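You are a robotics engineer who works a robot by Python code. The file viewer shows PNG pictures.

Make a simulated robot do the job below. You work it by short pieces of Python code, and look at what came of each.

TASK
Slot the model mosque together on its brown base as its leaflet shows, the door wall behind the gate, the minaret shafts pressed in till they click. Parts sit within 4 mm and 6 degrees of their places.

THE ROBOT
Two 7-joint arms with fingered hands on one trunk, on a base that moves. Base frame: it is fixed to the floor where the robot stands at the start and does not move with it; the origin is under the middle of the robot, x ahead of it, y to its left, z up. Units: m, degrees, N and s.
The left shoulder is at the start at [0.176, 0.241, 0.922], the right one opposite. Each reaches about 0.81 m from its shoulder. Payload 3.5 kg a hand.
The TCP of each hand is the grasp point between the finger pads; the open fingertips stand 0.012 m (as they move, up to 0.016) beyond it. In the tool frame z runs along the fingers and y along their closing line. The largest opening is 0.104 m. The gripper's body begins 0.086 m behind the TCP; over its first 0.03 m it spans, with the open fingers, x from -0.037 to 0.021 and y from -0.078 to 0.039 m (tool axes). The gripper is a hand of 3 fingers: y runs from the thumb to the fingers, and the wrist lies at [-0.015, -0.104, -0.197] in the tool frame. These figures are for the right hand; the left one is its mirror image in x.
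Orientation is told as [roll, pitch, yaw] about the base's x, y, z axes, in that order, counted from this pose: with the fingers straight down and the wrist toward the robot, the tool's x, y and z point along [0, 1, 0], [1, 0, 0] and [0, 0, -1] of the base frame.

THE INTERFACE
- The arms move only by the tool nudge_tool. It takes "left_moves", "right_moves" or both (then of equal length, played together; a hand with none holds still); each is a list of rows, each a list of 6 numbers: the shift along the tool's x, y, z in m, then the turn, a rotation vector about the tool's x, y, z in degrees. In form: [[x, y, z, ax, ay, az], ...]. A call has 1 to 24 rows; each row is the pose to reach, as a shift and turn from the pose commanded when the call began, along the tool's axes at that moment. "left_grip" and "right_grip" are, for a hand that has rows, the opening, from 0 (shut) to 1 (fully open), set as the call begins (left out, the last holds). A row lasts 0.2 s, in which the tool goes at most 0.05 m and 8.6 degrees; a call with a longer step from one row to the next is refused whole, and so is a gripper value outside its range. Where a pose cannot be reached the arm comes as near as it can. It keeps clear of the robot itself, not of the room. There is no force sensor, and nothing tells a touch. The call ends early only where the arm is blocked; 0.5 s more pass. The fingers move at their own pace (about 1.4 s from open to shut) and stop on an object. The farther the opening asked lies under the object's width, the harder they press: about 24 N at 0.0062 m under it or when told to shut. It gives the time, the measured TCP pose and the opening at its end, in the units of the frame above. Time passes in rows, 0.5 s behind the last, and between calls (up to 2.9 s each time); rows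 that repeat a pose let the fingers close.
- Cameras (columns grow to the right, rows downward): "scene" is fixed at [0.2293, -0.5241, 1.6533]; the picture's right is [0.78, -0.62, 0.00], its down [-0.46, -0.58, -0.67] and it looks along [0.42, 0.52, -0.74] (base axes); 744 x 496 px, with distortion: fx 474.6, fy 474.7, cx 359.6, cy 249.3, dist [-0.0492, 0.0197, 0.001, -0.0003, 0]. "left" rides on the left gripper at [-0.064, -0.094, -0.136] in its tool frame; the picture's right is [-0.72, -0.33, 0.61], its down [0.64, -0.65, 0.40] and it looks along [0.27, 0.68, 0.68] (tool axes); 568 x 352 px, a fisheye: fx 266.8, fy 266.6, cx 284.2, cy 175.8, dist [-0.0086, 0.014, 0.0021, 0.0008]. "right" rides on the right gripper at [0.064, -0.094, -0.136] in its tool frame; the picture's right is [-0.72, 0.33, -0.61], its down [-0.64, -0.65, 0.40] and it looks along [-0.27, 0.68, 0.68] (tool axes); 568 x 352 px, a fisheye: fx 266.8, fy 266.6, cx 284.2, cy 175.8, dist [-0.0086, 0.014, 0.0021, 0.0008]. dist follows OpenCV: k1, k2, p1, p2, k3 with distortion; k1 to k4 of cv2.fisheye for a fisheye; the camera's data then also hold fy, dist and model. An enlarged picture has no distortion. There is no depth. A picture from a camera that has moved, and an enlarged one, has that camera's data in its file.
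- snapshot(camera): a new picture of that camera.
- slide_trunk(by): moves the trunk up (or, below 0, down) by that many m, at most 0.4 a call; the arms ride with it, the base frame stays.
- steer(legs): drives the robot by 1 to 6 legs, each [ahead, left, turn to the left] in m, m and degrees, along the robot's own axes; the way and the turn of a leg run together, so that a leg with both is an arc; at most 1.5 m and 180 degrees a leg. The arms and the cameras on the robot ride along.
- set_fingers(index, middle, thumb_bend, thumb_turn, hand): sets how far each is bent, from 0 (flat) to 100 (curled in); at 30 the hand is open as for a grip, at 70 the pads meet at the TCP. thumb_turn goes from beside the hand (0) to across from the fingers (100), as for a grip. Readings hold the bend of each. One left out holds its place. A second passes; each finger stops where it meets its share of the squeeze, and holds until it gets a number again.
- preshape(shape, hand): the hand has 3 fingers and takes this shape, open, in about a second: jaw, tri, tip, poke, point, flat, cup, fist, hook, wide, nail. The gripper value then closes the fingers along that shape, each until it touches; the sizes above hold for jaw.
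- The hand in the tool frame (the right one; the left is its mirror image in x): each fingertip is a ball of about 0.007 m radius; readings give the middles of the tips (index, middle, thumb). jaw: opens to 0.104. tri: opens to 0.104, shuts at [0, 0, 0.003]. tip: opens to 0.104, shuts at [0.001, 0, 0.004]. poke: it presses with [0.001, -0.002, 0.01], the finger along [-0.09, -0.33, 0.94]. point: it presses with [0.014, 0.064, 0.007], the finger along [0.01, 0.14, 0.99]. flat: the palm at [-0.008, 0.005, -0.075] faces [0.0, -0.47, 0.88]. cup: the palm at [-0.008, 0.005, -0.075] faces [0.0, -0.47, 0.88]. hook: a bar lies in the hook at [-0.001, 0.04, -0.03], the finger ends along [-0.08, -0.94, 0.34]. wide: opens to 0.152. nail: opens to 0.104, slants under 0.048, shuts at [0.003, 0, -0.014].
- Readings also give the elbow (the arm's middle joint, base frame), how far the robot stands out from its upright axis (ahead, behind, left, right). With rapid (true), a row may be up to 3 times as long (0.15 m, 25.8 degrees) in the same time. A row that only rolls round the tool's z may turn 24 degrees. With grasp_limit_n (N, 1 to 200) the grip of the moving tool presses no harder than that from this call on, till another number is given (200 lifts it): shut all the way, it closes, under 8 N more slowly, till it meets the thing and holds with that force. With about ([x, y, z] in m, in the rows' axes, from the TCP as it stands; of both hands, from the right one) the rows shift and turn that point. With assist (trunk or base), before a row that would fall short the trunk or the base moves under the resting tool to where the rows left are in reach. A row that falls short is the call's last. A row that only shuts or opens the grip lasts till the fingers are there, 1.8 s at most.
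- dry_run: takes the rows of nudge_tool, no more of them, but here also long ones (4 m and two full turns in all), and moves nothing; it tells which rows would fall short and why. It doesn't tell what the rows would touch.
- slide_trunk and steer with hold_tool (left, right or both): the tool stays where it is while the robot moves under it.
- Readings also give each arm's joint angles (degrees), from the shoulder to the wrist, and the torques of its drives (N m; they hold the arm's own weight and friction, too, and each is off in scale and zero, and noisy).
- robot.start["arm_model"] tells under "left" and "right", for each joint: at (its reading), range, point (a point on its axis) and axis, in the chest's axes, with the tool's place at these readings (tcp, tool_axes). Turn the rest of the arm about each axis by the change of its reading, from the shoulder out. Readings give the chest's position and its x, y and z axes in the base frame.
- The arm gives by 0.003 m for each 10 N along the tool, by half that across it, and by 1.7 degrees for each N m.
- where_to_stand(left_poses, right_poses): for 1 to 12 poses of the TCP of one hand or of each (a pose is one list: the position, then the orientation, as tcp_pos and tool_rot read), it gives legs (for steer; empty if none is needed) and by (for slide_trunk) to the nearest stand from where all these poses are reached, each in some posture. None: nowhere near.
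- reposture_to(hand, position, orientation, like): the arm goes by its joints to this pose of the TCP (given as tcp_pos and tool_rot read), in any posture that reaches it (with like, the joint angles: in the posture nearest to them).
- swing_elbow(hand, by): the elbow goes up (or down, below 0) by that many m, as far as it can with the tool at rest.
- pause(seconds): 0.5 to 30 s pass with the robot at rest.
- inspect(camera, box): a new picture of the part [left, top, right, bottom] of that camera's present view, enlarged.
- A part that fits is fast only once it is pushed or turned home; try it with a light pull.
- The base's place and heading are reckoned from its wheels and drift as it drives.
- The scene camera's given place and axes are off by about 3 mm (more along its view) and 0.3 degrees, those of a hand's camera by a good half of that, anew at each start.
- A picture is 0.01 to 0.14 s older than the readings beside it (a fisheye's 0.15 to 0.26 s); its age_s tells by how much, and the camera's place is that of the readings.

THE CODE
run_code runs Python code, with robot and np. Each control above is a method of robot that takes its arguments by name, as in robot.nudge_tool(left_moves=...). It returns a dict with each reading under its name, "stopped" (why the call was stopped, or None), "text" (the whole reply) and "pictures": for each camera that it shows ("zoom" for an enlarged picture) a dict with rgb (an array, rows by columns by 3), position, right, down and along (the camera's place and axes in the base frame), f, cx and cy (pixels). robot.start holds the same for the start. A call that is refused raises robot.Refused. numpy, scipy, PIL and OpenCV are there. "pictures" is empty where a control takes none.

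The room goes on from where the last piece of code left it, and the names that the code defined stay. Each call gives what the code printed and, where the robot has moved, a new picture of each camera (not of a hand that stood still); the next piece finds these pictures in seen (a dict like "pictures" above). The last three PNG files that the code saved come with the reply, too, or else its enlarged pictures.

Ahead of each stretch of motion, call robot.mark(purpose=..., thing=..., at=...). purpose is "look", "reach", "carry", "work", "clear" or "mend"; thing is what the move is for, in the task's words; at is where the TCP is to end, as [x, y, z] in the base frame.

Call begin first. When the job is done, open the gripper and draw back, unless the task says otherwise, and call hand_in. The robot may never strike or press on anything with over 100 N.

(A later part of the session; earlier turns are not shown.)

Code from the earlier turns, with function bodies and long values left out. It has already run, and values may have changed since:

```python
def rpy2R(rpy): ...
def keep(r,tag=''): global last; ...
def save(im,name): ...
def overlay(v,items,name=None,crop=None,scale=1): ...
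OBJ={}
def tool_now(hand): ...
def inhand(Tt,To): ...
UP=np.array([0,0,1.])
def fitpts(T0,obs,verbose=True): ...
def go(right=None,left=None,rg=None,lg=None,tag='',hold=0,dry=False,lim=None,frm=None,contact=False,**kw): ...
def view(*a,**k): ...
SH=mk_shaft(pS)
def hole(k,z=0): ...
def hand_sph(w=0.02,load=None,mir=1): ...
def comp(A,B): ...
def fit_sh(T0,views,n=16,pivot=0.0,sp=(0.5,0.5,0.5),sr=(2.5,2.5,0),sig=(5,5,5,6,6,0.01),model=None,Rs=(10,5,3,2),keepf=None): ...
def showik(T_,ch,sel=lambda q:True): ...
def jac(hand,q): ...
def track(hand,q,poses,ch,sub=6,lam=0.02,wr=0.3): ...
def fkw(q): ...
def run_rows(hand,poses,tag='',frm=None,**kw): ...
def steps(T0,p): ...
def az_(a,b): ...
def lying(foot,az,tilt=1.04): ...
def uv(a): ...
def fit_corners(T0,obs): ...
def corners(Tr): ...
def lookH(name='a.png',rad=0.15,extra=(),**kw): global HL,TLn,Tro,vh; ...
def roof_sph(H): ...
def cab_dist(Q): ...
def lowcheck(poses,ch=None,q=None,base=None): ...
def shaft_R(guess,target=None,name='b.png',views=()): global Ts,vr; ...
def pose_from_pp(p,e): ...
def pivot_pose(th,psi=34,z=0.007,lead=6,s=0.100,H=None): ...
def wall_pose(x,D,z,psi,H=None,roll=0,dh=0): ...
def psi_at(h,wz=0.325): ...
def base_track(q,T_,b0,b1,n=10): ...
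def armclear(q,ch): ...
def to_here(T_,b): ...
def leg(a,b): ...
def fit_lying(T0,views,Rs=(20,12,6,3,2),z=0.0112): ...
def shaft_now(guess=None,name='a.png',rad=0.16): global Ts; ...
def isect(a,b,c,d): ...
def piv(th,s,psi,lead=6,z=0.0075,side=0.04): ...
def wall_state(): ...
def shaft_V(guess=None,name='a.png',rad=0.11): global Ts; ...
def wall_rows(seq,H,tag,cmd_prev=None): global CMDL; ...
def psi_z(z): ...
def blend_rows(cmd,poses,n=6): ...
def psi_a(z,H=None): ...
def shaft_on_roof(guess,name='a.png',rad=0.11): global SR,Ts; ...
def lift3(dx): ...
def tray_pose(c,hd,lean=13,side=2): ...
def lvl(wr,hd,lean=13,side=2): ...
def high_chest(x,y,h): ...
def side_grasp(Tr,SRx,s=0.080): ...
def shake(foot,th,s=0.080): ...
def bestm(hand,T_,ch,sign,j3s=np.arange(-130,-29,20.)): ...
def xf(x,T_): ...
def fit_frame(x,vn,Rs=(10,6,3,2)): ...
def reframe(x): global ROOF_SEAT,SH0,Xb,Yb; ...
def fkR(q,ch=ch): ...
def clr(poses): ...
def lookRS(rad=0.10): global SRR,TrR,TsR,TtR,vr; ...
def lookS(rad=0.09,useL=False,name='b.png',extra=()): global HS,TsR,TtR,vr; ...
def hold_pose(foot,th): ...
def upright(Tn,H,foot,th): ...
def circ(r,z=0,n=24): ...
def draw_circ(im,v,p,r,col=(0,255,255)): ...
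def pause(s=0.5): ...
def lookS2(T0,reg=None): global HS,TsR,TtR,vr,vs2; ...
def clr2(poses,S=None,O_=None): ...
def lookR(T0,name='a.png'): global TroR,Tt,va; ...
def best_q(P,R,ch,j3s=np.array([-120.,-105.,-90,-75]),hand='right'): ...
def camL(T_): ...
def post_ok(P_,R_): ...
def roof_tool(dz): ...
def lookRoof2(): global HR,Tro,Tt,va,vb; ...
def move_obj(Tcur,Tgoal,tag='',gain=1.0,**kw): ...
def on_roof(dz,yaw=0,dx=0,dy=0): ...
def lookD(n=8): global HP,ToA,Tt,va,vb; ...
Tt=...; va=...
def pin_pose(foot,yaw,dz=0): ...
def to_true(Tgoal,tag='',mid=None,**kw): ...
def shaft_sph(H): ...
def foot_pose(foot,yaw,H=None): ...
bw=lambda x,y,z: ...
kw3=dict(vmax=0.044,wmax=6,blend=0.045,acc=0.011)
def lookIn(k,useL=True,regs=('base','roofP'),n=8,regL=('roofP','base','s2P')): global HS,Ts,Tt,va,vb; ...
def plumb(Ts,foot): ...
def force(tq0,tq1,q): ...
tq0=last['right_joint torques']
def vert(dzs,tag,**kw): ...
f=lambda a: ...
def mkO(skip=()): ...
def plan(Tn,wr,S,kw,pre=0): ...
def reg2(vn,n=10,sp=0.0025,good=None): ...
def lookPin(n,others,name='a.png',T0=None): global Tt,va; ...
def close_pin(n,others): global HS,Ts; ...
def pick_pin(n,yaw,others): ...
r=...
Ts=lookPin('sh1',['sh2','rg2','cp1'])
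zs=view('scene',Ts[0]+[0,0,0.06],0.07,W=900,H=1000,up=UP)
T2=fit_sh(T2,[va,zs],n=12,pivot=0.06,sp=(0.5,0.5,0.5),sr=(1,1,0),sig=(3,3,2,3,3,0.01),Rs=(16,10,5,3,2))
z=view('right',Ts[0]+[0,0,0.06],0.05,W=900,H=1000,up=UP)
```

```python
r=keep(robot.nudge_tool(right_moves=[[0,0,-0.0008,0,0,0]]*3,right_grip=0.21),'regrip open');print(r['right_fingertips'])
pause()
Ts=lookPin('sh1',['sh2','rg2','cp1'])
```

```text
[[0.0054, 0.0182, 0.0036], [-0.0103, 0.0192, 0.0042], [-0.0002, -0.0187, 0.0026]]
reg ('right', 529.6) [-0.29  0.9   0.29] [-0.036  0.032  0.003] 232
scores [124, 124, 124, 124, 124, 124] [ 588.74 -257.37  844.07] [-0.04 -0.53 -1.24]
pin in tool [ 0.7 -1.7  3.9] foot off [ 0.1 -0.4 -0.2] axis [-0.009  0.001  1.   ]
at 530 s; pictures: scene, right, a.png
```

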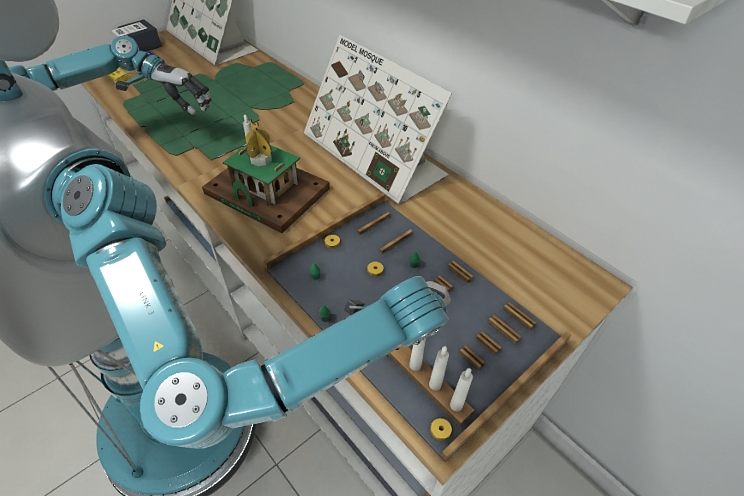

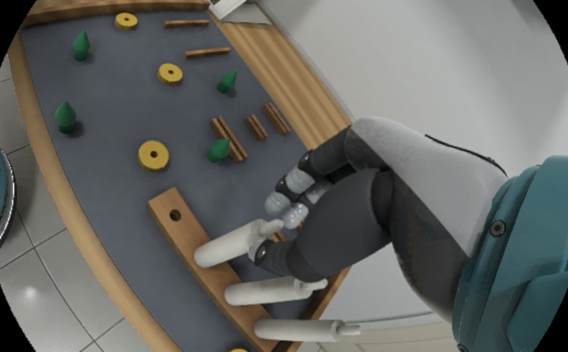

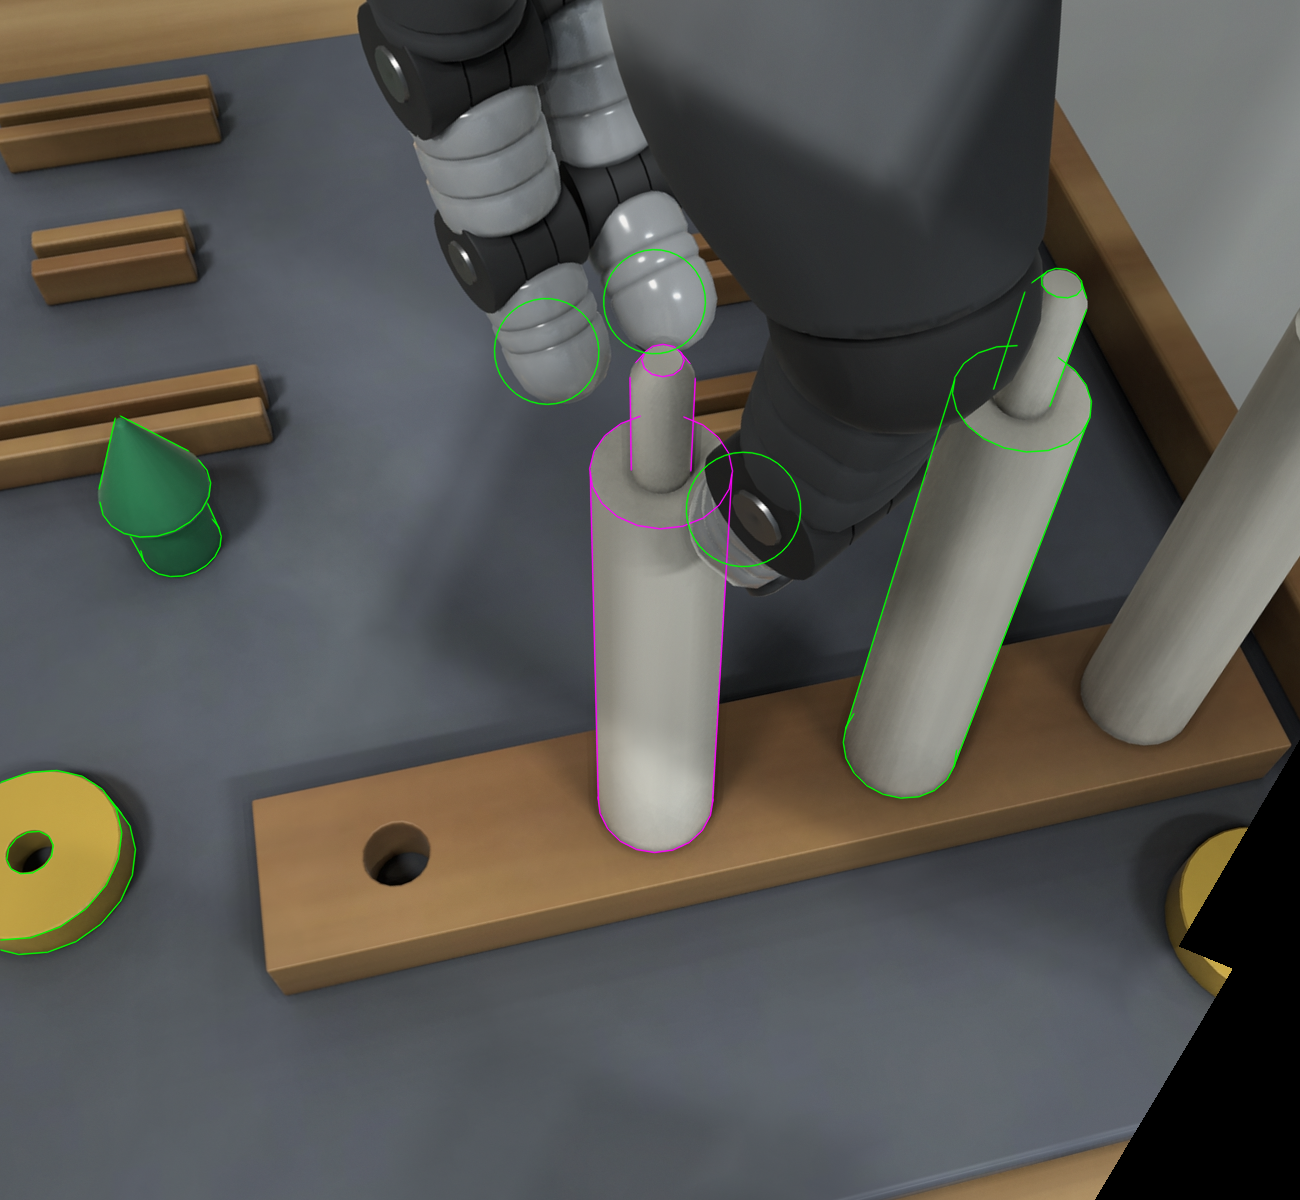

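```python
r=keep(robot.nudge_tool(right_moves=[[-0.0003,-0.0005,0.0011,0,0,0]]*7,right_grip=0.0,grasp_limit_n=4.5),'grip pin');print(r['clock'],r['right_fingertips'])
pause();print(last['right_fingertips'])
Ts=lookPin('sh1',['sh2','rg2','cp1']);HS=inhand(Tt,Ts)
```

```text
531.9 [[0.0053, 0.0065, 0.0044], [-0.0108, 0.0039, 0.0023], [-0.001, -0.0097, 0.0031]]
[[0.0053, 0.0065, 0.0044], [-0.0108, 0.0039, 0.0023], [-0.001, -0.0097, 0.0031]]
reg ('right', 532.4) [-1.57  0.94 -0.67] [ 0.003 -0.022 -0.158] 260
scores [111, 111, 111, 110, 110, 100] [ 588.25 -257.72  844.35] [ 0.67 -0.27 -1.24]
pin in tool [-0.6 -1.4  2.7] foot off [-0.4 -0.8  0. ] axis [-0.005 -0.012  1.   ]
at 532 s; pictures: scene, right, a.png
```

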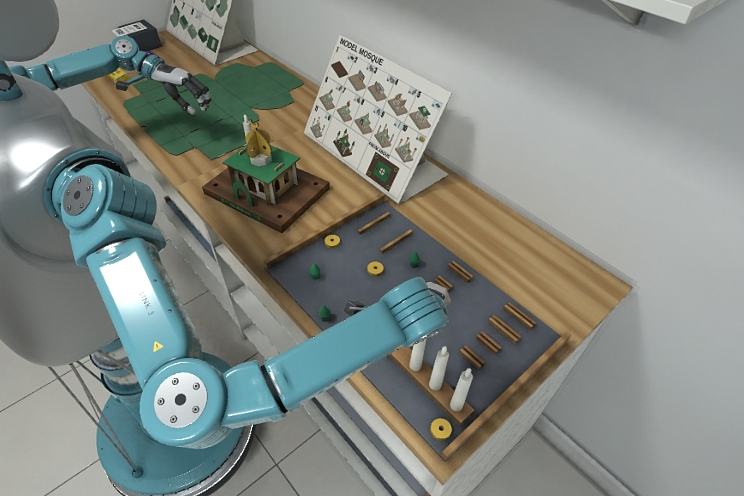

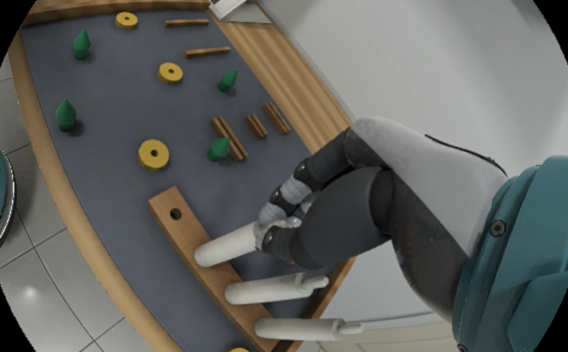

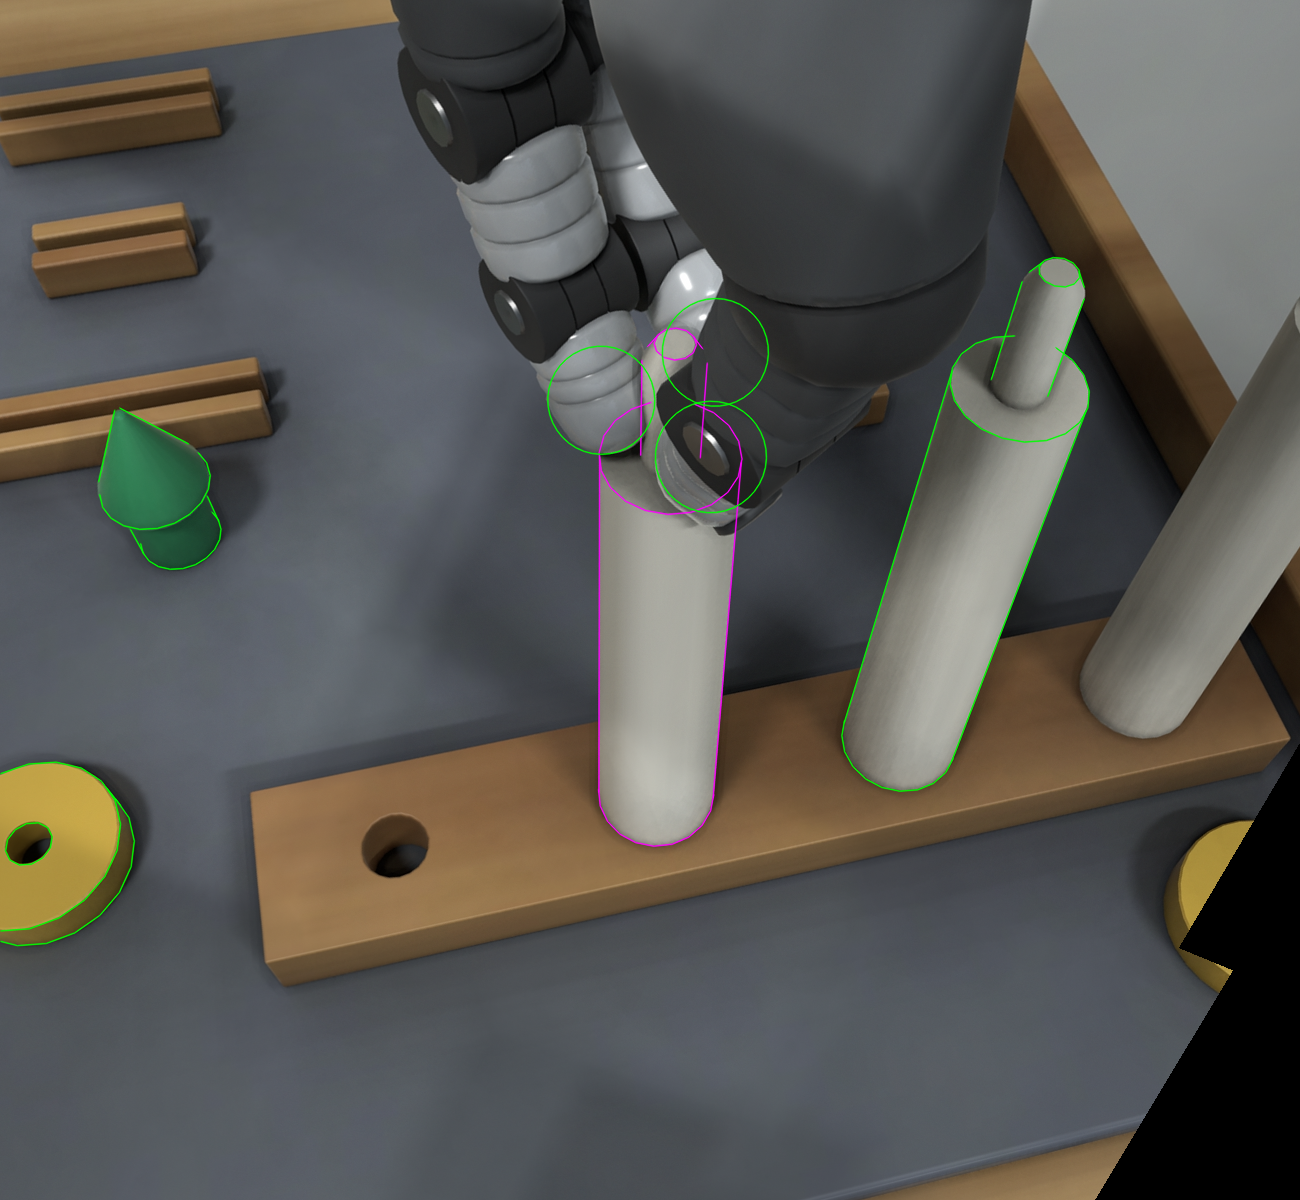

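```python
def lift_check(n,others,k,yaw):
    global Ts,HS
    Tn=tool_now('right');robot.mark(purpose='carry',thing='minaret shaft',at=[float(x) for x in pin_pose(hole(k,0),yaw)[0]])
    d=(OBJ[n][0]-(Ts[0]+Ts[1][:,2]*0.119))[:2]*0.6;pin0=HS[0]+HS[1][:,2]*0.119
    go(right=[(Tn[0]+np.r_[d,0.008],Tn[1])],frm=Tn,tag='lift '+n,vmax=0.004,acc=0.003,hold=2);print(last['right_fingertips'])
    Ts=lookPin(n,others,T0=comp(tool_now('right'),HS));HS=inhand(Tt,Ts);print('slip',np.round((HS[0]+HS[1][:,2]*0.119-pin0)*1000,1),'foot z',round((Ts[0][2]-OBJ[n][0][2])*1000,1))
lift_check('sh1',['sh2','rg2','cp1'],'D',65)
hD=hole('D',0);Tn=tool_now('right');O=mkO(('sh1',))
wr=[(Tn[0]+[0,0,0.03],Tn[1]),(Tn[0]+[0.02,0.045,0.08],Tn[1]),(bw(-0.075,-0.16,1.09),rpy2R([0,0,52])),(bw(-0.086,0.02,1.09),rpy2R([0,0,62])),foot_pose(hD+[0,0,0.105],65),foot_pose(hD+[0,0,0.032],65)]
p=plan(Tn,wr,np.r_[hand_sph(0.004),shaft_sph(HS)],kw3)
```

```text
right t 533.6 rows 3 at [ 590.6 -256.4  974.7] [ 0.25 -0.1  19.94] err [-0.4  1.   0.1] [ 0.03 -0.   -0.04] w 0.0 q [133.2, 118.0, -113.8, 94.9, 94.3, -68.5, -33.3] tq [1.13, -8.58, 5.78, 1.84, 0.36, 0.41, 0.16]
[[0.0053, 0.0065, 0.0044], [-0.0109, 0.0031, 0.0032], [0.0, -0.0091, 0.0031]]
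reg ('right', 533.6) [-1.93 -0.42 -0.48] [-0.006 -0.022 -0.123] 245
scores [106, 106, 106, 97, 96, 96] [ 588.05 -257.22  852.18] [ 0.15 -0.15 -1.12]
pin in tool [-0.1 -1.   3.1] foot off [-1.9 -1.2 -0.9] axis [-0.003 -0.003  1.   ]
slip [0.5 0.4 0.4] foot z 7.9
rows 24 {'house': (20, 73), 'gate': (28, 69), 'dome': (33, 65), 'sh2': (29, 0), 'base': (14, 89), 'roof': (20, 73)} q end [114, 8, -110, 107, 69, -43, 58] margin 15 j6max -43 err 0.1 acc 25
at 534 s; pictures: scene, right, a.png
```

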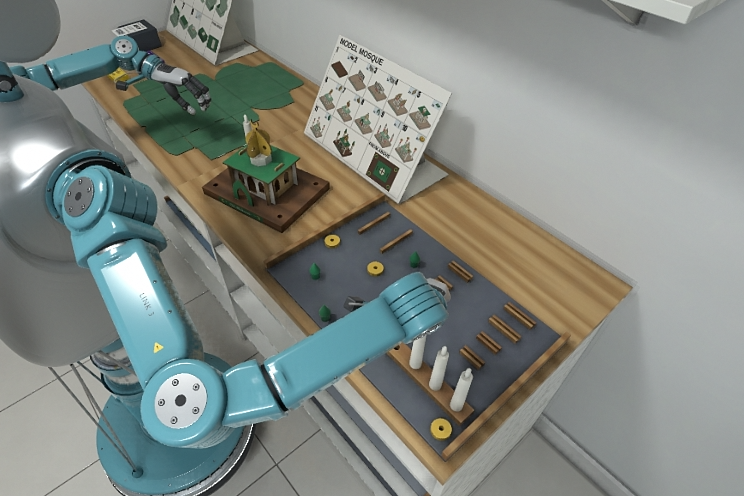

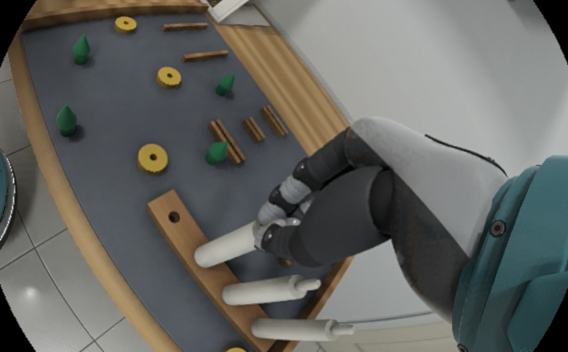

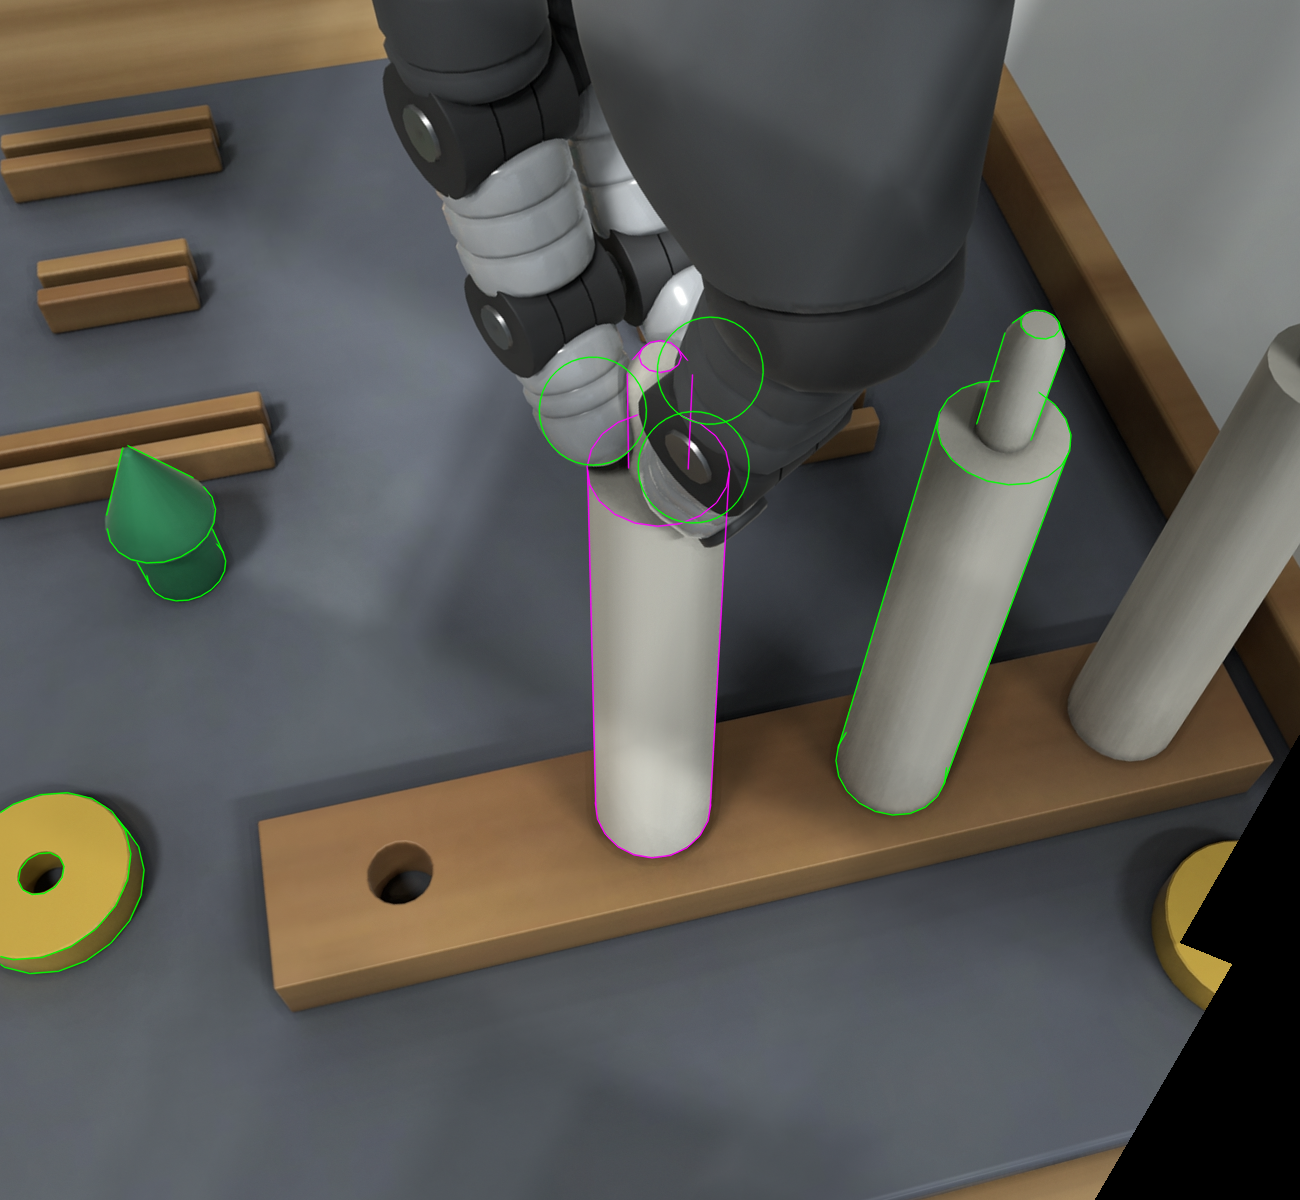

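```python
go(right=wr,frm=Tn,tag='carry sh1',**kw3);pause(1.0);OBJ.pop('sh1',None)
lookIn('D',regs=('base','roofP','gateP'))
```

```text
right t 538.8 rows 24 at [552.1 460.2 996.4] [ 0.16 -0.21 65.18] err [-4.3  1.  -1.8] [0.25 0.06 0.18] w 0.0 q [113.6, 8.0, -109.8, 108.4, 67.3, -43.7, 59.4] tq [12.72, 2.04, 5.71, -0.71, -0.37, 0.4, 0.13]
reg ('right', 539.8) [ 1.27 -1.26 -0.82] [ 0.174  0.098 -0.01 ] 468
scores [149, 133, 120, 42, 35, 28] [552.05 454.47 874.38] [-0.26  2.29 44.25]
right peg off [-4.4 -4.2] foot z 30.2 pin off [-1.  -0.1]
reg ('left', 539.8) [1.39 0.07 2.24] [ 0.121  0.039 -0.088] 621
scores [379, 379, 379, 379] [552.22 454.58 873.96] [-0.22  2.43 44.32]
both peg off [-4.2 -4.1] foot z 29.8 pin off [-0.6  0.1]
pin in tool [-2.7  0.4  3.1] tips [[0.0056, 0.006, 0.0036], [-0.0108, 0.0043, 0.0033], [0.0008, -0.0077, 0.0022]] tq [12.83, 1.9, 5.71, -0.85, -0.34, 0.32, 0.15]
at 540 s; pictures: scene, right, a.png
```

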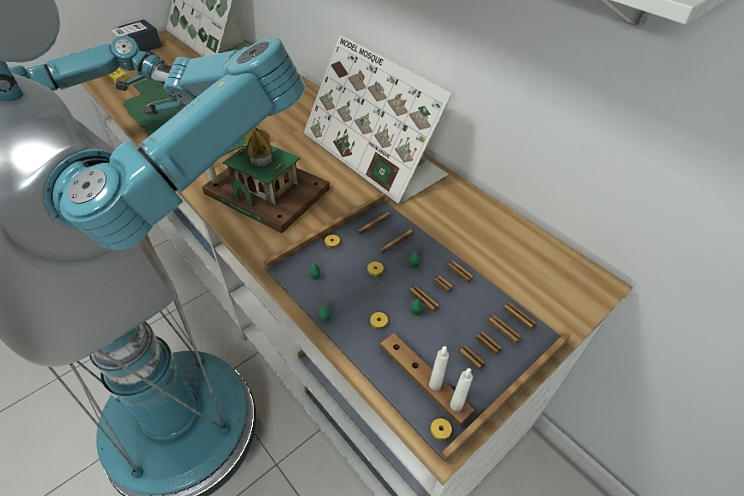

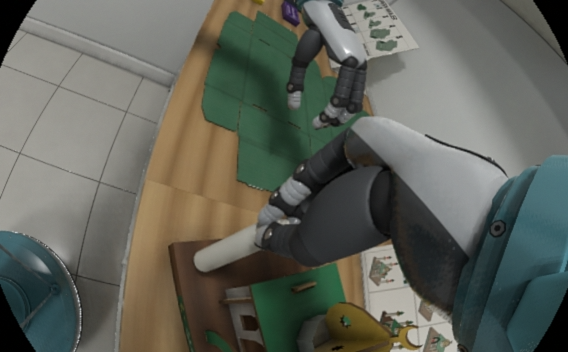

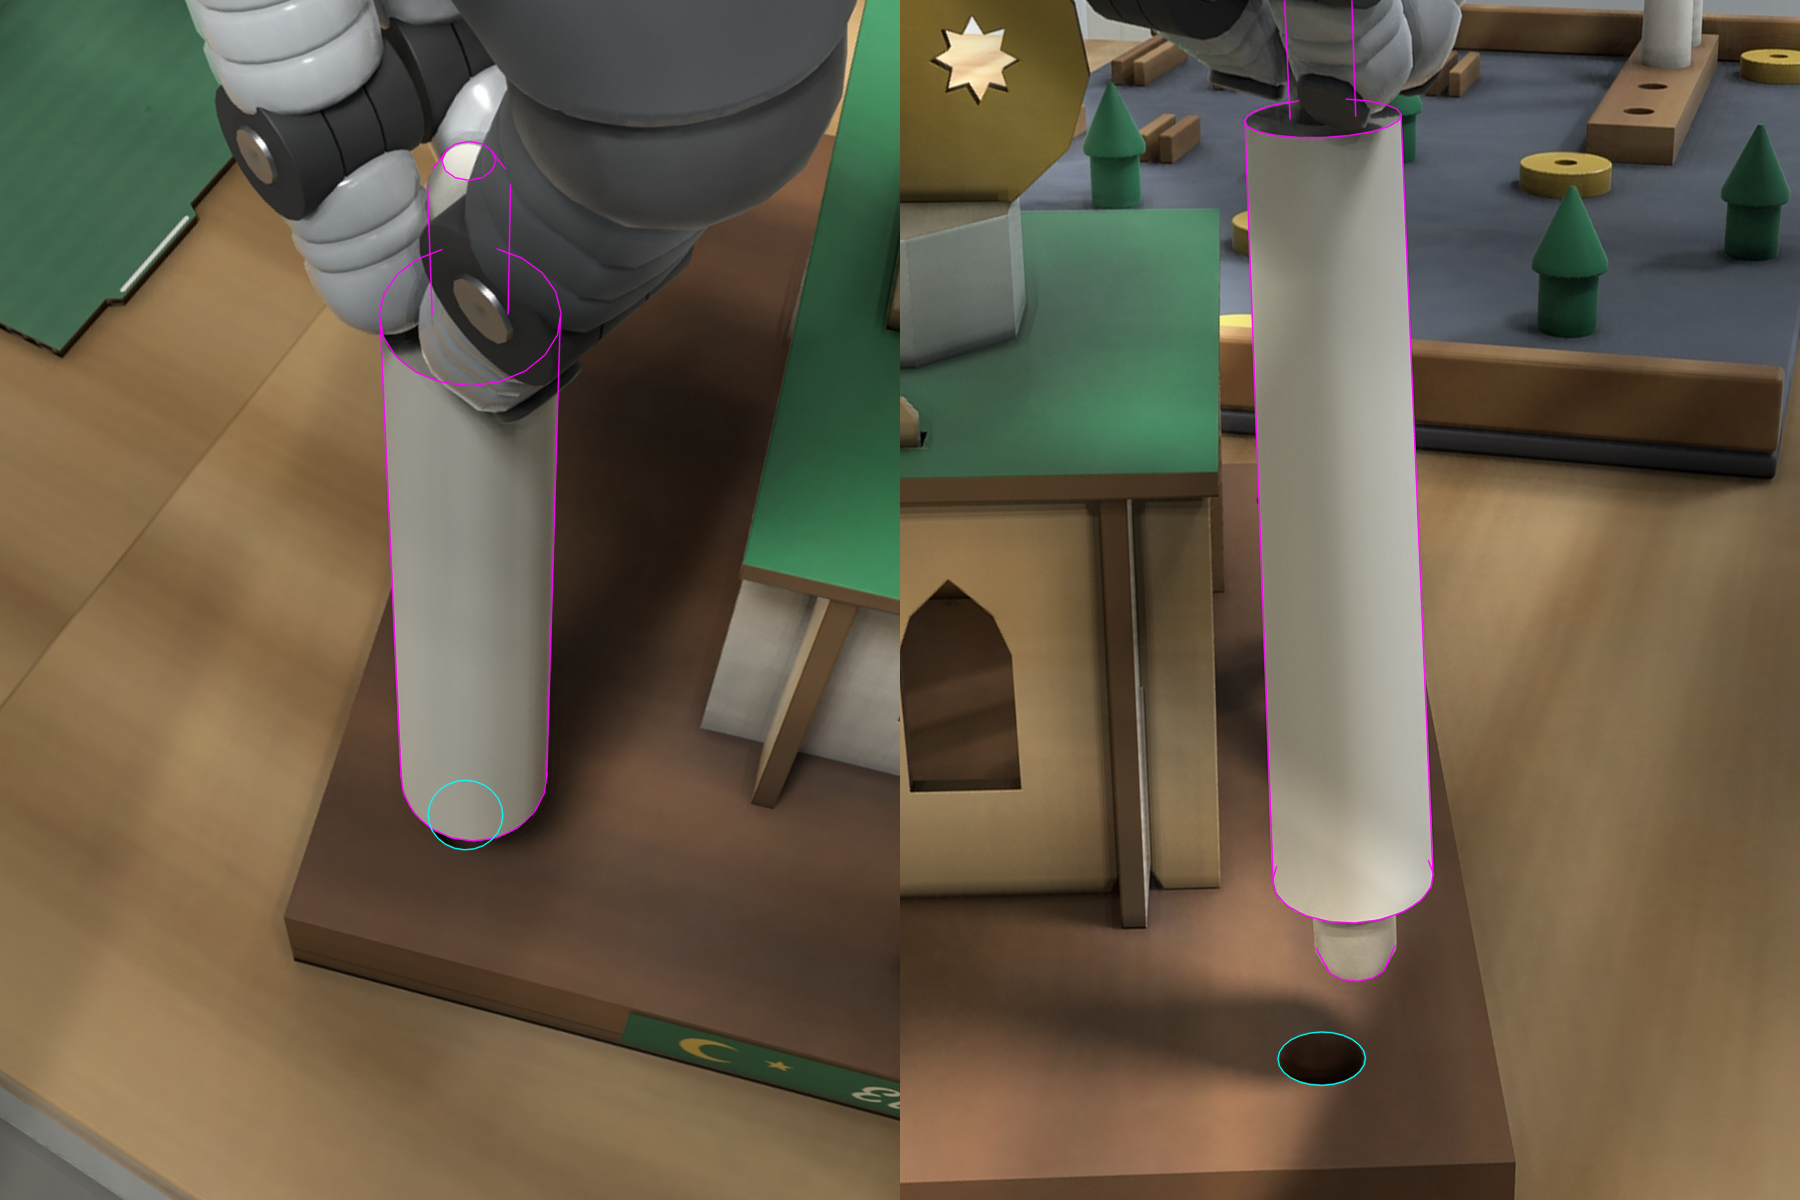

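```python
def peg_off(k): return (Ts[0]-Ts[1][:,2]*0.013-hole(k,0))[:2]
def insert(k,**kw):
    h=hole(k,0)
    move_obj(Ts,plumb(Ts,h+[0,0,0.0185]),tag='align '+k,vmax=0.006,acc=0.003,hold=1)
    lookIn(k,n=6,**kw)
    if np.linalg.norm(peg_off(k))>0.0022: print('peg too far off');return False
    move_obj(Ts,plumb(Ts,h+[0,0,0.0055]),tag='enter '+k,vmax=0.004,acc=0.002)
    lookIn(k,n=4,**kw);return True
insert('D',regs=('base','roofP','gateP'))
```

```text
right t 540.7 rows 3 at [550.7 460.  986.7] [-0.7  -2.42 65.25] err [-1.7  0.2  1.2] [-0.22 -0.08  0.04] w 0.0 q [111.5, 8.7, -110.4, 110.3, 59.7, -44.0, 63.9] tq [12.64, 1.73, 5.81, -0.42, -0.43, 0.21, 0.18]
reg ('right', 540.7) [ 3.76 -0.78  2.  ] [-0.271  0.489  0.123] 438
scores [147, 147, 147, 147, 147, 147] [554.66 455.5  865.75] [-0.56  1.09 44.5 ]
right peg off [-1.5 -3.1] foot z 21.6 pin off [-0.6 -0.4]
reg ('left', 540.7) [ 1.56 -0.04  2.  ] [ 0.112  0.04  -0.099] 625
scores [370, 370, 370, 370] [554.78 455.6  865.33] [-0.5   1.32 44.49]
both peg off [-1.4 -3. ] foot z 21.2 pin off [-0.1 -0. ]
pin in tool [-2.8  0.5  3.3] tips [[0.0056, 0.006, 0.0036], [-0.0108, 0.0043, 0.0033], [0.0008, -0.0077, 0.0022]] tq [12.64, 1.73, 5.81, -0.42, -0.43, 0.21, 0.18]
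peg too far off
at 541 s; pictures: scene, right, a.png
```

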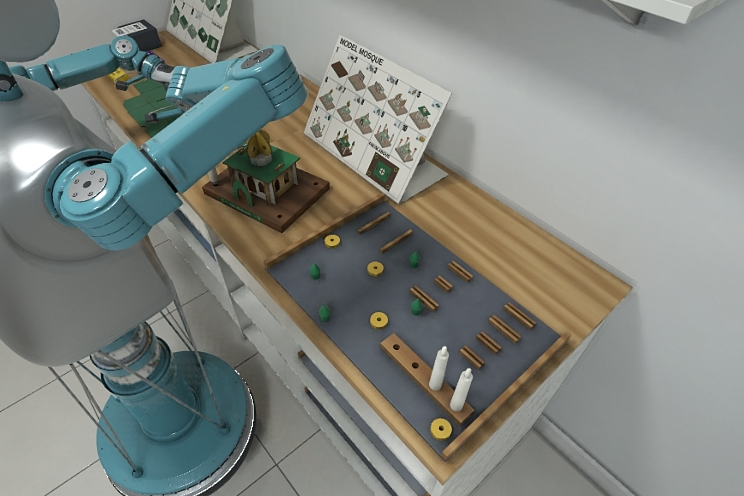

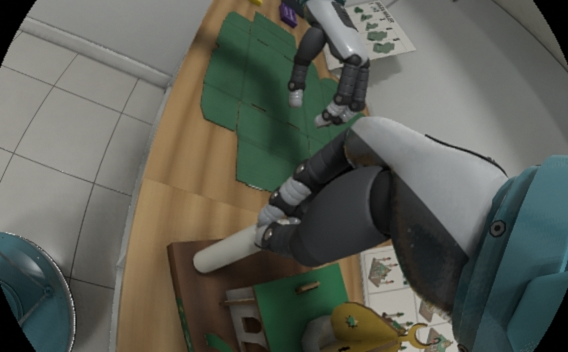

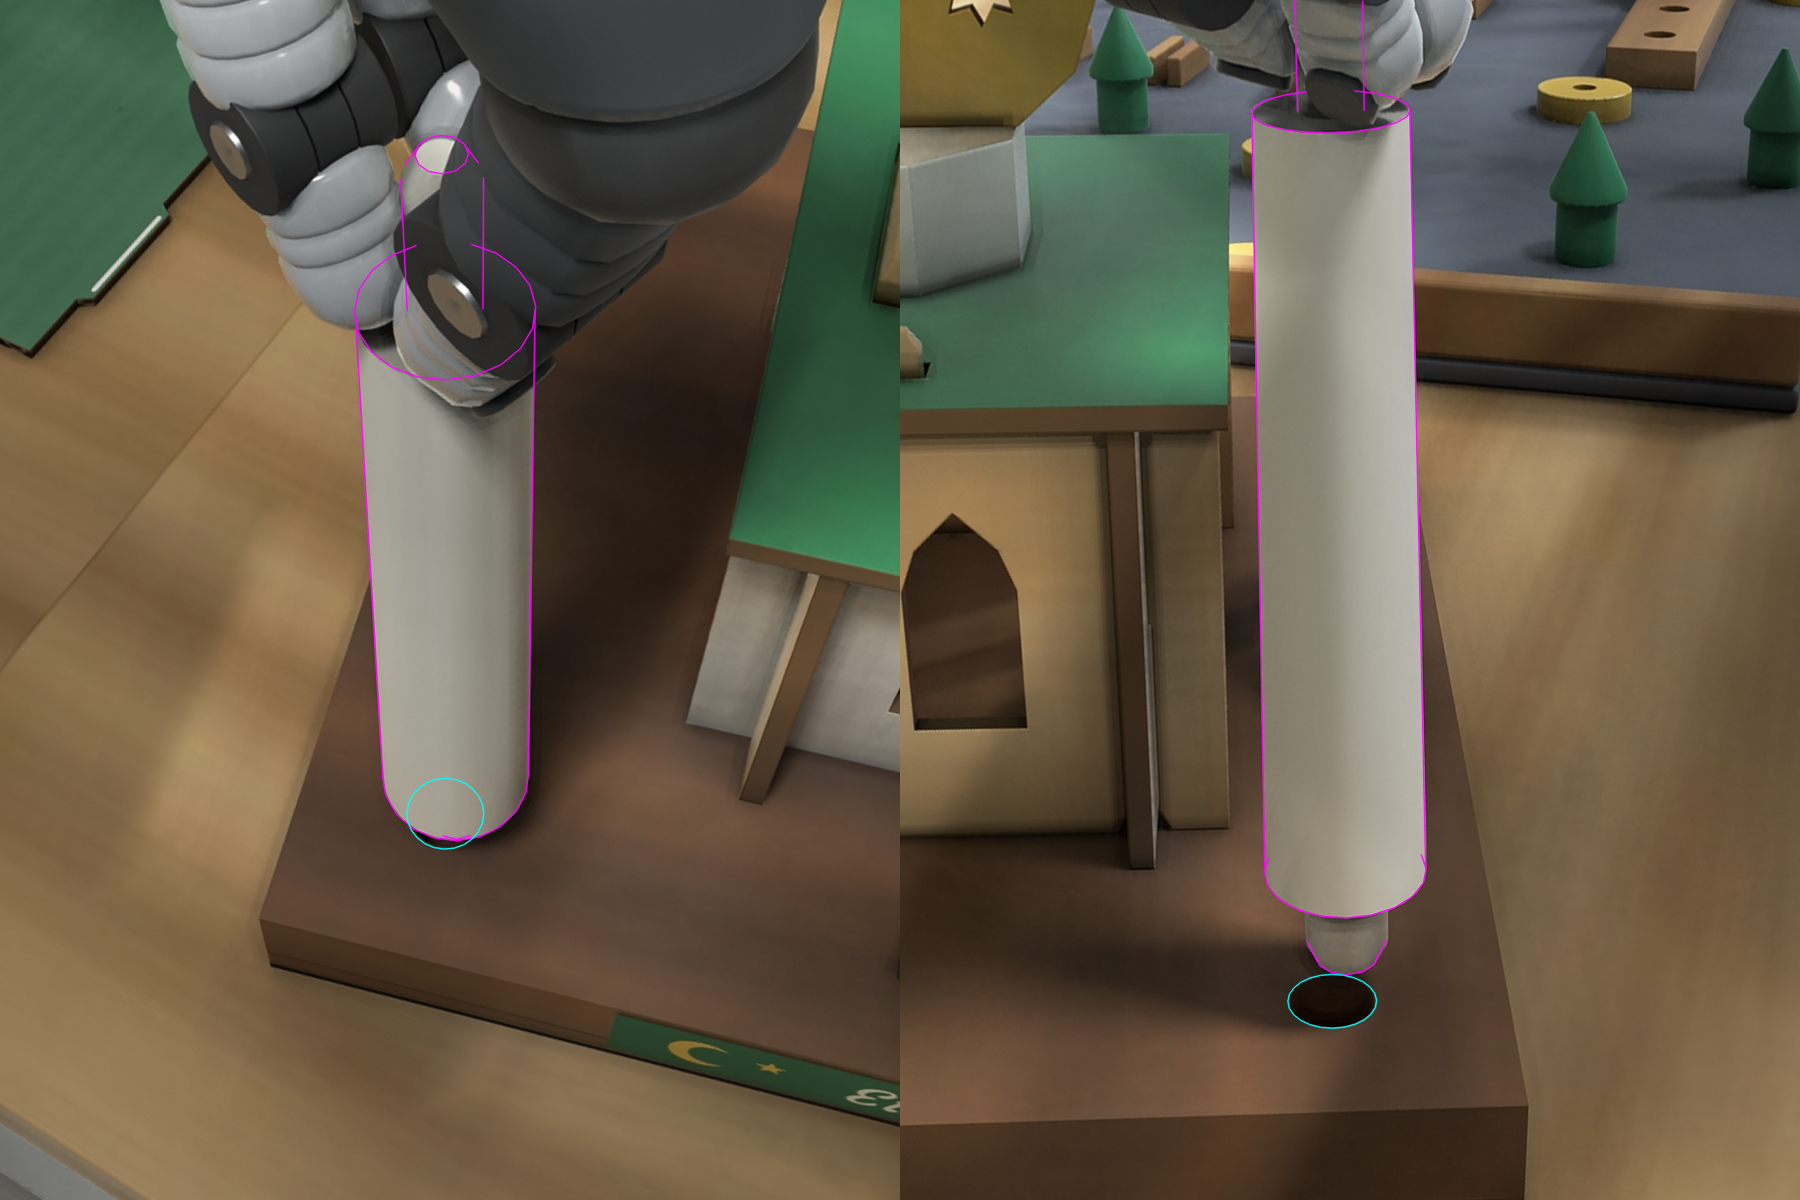

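```python
def enter(k,**kw):
    h=hole(k,0);pause();lookIn(k,n=6,**kw)
    if np.linalg.norm(peg_off(k))>0.0022: print('peg too far off');return False
    move_obj(Ts,plumb(Ts,h+[0,0,0.0055]),tag='enter '+k,vmax=0.004,acc=0.002)
    lookIn(k,n=4,**kw);return True
def insert(k,**kw):
    move_obj(Ts,plumb(Ts,hole(k,0)+[0,0,0.0185]),tag='align '+k,vmax=0.006,acc=0.003)
    return enter(k,**kw)
enter('D',regs=('base','roofP','gateP'))
```

```text
reg ('right', 541.2) [ 2.32 -1.38 -1.28] [ 0.209  0.027 -0.102] 419
scores [150, 150, 150, 150, 150, 150] [555.63 457.19 864.04] [-0.41  0.1  44.26]
right peg off [-0.4 -1.2] foot z 19.9 pin off [-0.9 -0.4]
reg ('left', 541.2) [1.56 0.19 2.36] [ 0.119  0.047 -0.122] 626
scores [387, 387, 387, 387] [555.91 457.37 863.43] [-0.38  0.25 44.26]
both peg off [-0.1 -1. ] foot z 19.3 pin off [-0.3 -0. ]
pin in tool [-2.7  0.4  3.3] tips [[0.0056, 0.006, 0.0036], [-0.0108, 0.0043, 0.0033], [0.0008, -0.0077, 0.0022]] tq [13.08, 0.96, 5.65, -0.77, -0.34, 0.3, 0.14]
right t 542.2 rows 4 at [552.3 458.6 973.5] [-0.71 -2.37 65.27] err [ 1.3 -1.5  0.6] [-0.47 -0.1   0.03] w 0.0 q [109.7, 8.6, -111.2, 109.9, 57.3, -43.9, 64.6] tq [12.51, 0.88, 5.38, -0.65, -0.46, 0.37, 0.13]
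reg ('right', 542.2) [ 1.66 -0.6   1.8 ] [ 0.168  0.011 -0.078] 399
scores [143, 143, 143, 143] [556.41 457.74 853.64] [ 0.12 -0.13 44.33]
right peg off [ 0.3 -0.5] foot z 9.5 pin off [ 0.3 -0.9]
reg ('left', 542.2) [1.59 0.2  2.36] [ 0.118  0.045 -0.127] 614
scores [366, 366, 366, 366] [556.56 457.83 853.32] [ 0.14 -0.   44.32]
both peg off [ 0.5 -0.5] foot z 9.2 pin off [ 0.7 -0.7]
pin in tool [-2.7  0.5  3.2] tips [[0.0056, 0.006, 0.0036], [-0.0108, 0.0043, 0.0033], [0.0008, -0.0077, 0.0022]] tq [12.51, 0.88, 5.38, -0.65, -0.46, 0.37, 0.13]
at 542 s; pictures: scene, right, a.png
```

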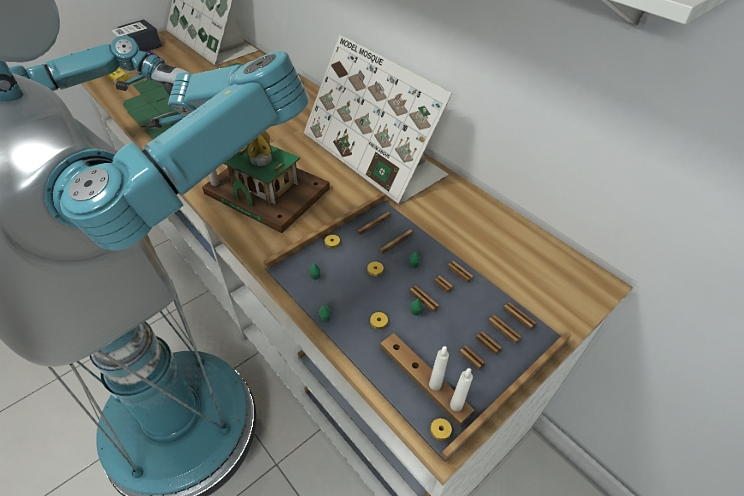

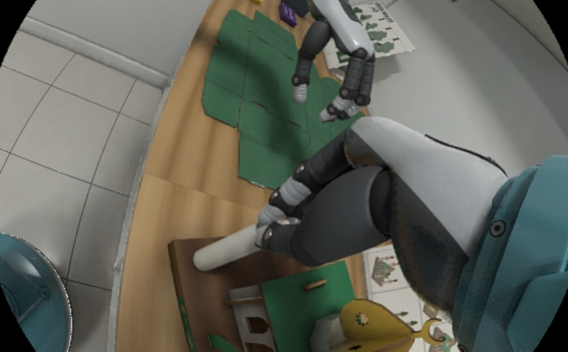

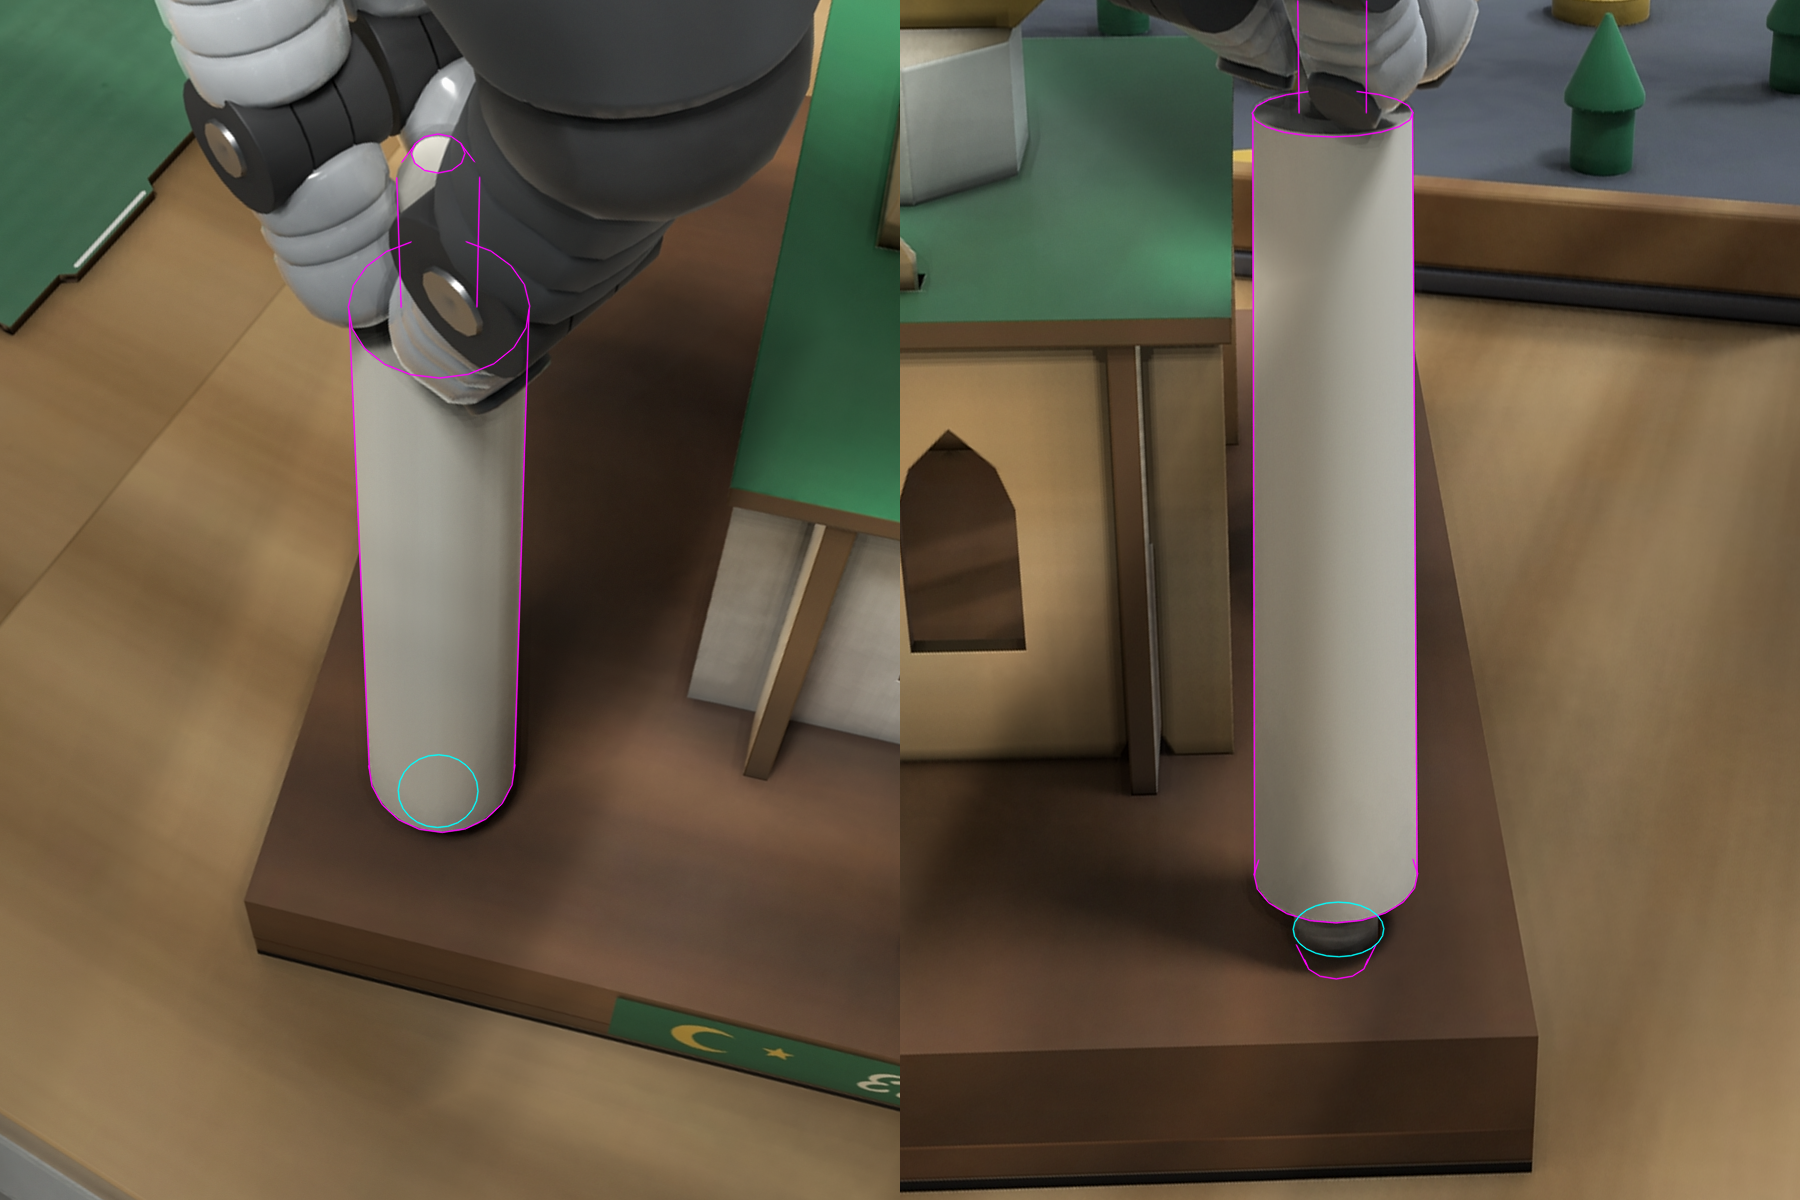

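```python
def press(k,total,**kw):
    global tq0
    robot.mark(purpose='work',thing='minaret shaft',at=[float(x) for x in pin_pose(hole(k,0),0)[0]])
    tq0=last['right_joint torques']
    vert([-total*f for f in (0.2,0.42,0.62,0.78,0.9,1.0)],'press '+k);pause();print('force',force(tq0,last['right_joint torques'],last['right_joint angles']))
    lookIn(k,n=3,**kw)
press('D',0.0155,regs=('base','roofP','gateP'))
```

```text
press D t 543.6 tcp [0.5546, 0.4579, 0.9652] tips [[0.0061, 0.0041, 0.0043], [-0.0108, 0.0032, 0.0024], [0.0008, -0.0077, 0.0022]] force [ -1.3  -0.9 -14.2]
force [ -1.3  -0.5 -14.5]
reg ('right', 544.1) [0.6  0.24 0.44] [ 0.225  0.129 -0.068] 401
scores [142, 142, 48] [556.15 458.21 844.54] [ 0.07 -0.21 44.22]
right peg off [ 0.1 -0.1] foot z 0.4 pin off [-0.1 -0.5]
reg ('left', 544.1) [ 1.47 -0.33  2.42] [ 0.078  0.094 -0.191] 602
scores [362, 362, 362, 359] [556.21 458.25 844.35] [ 0.1  -0.02 44.22]
both peg off [ 0.1 -0. ] foot z 0.2 pin off [ 0.3 -0.2]
pin in tool [-2.4 -1.   1. ] tips [[0.0061, 0.0041, 0.0043], [-0.0108, 0.0032, 0.0024], [0.0008, -0.0077, 0.0022]] tq [7.1, -0.37, -0.18, 0.75, 0.68, -0.3, 0.01]
at 544 s; pictures: scene, right, a.png
```

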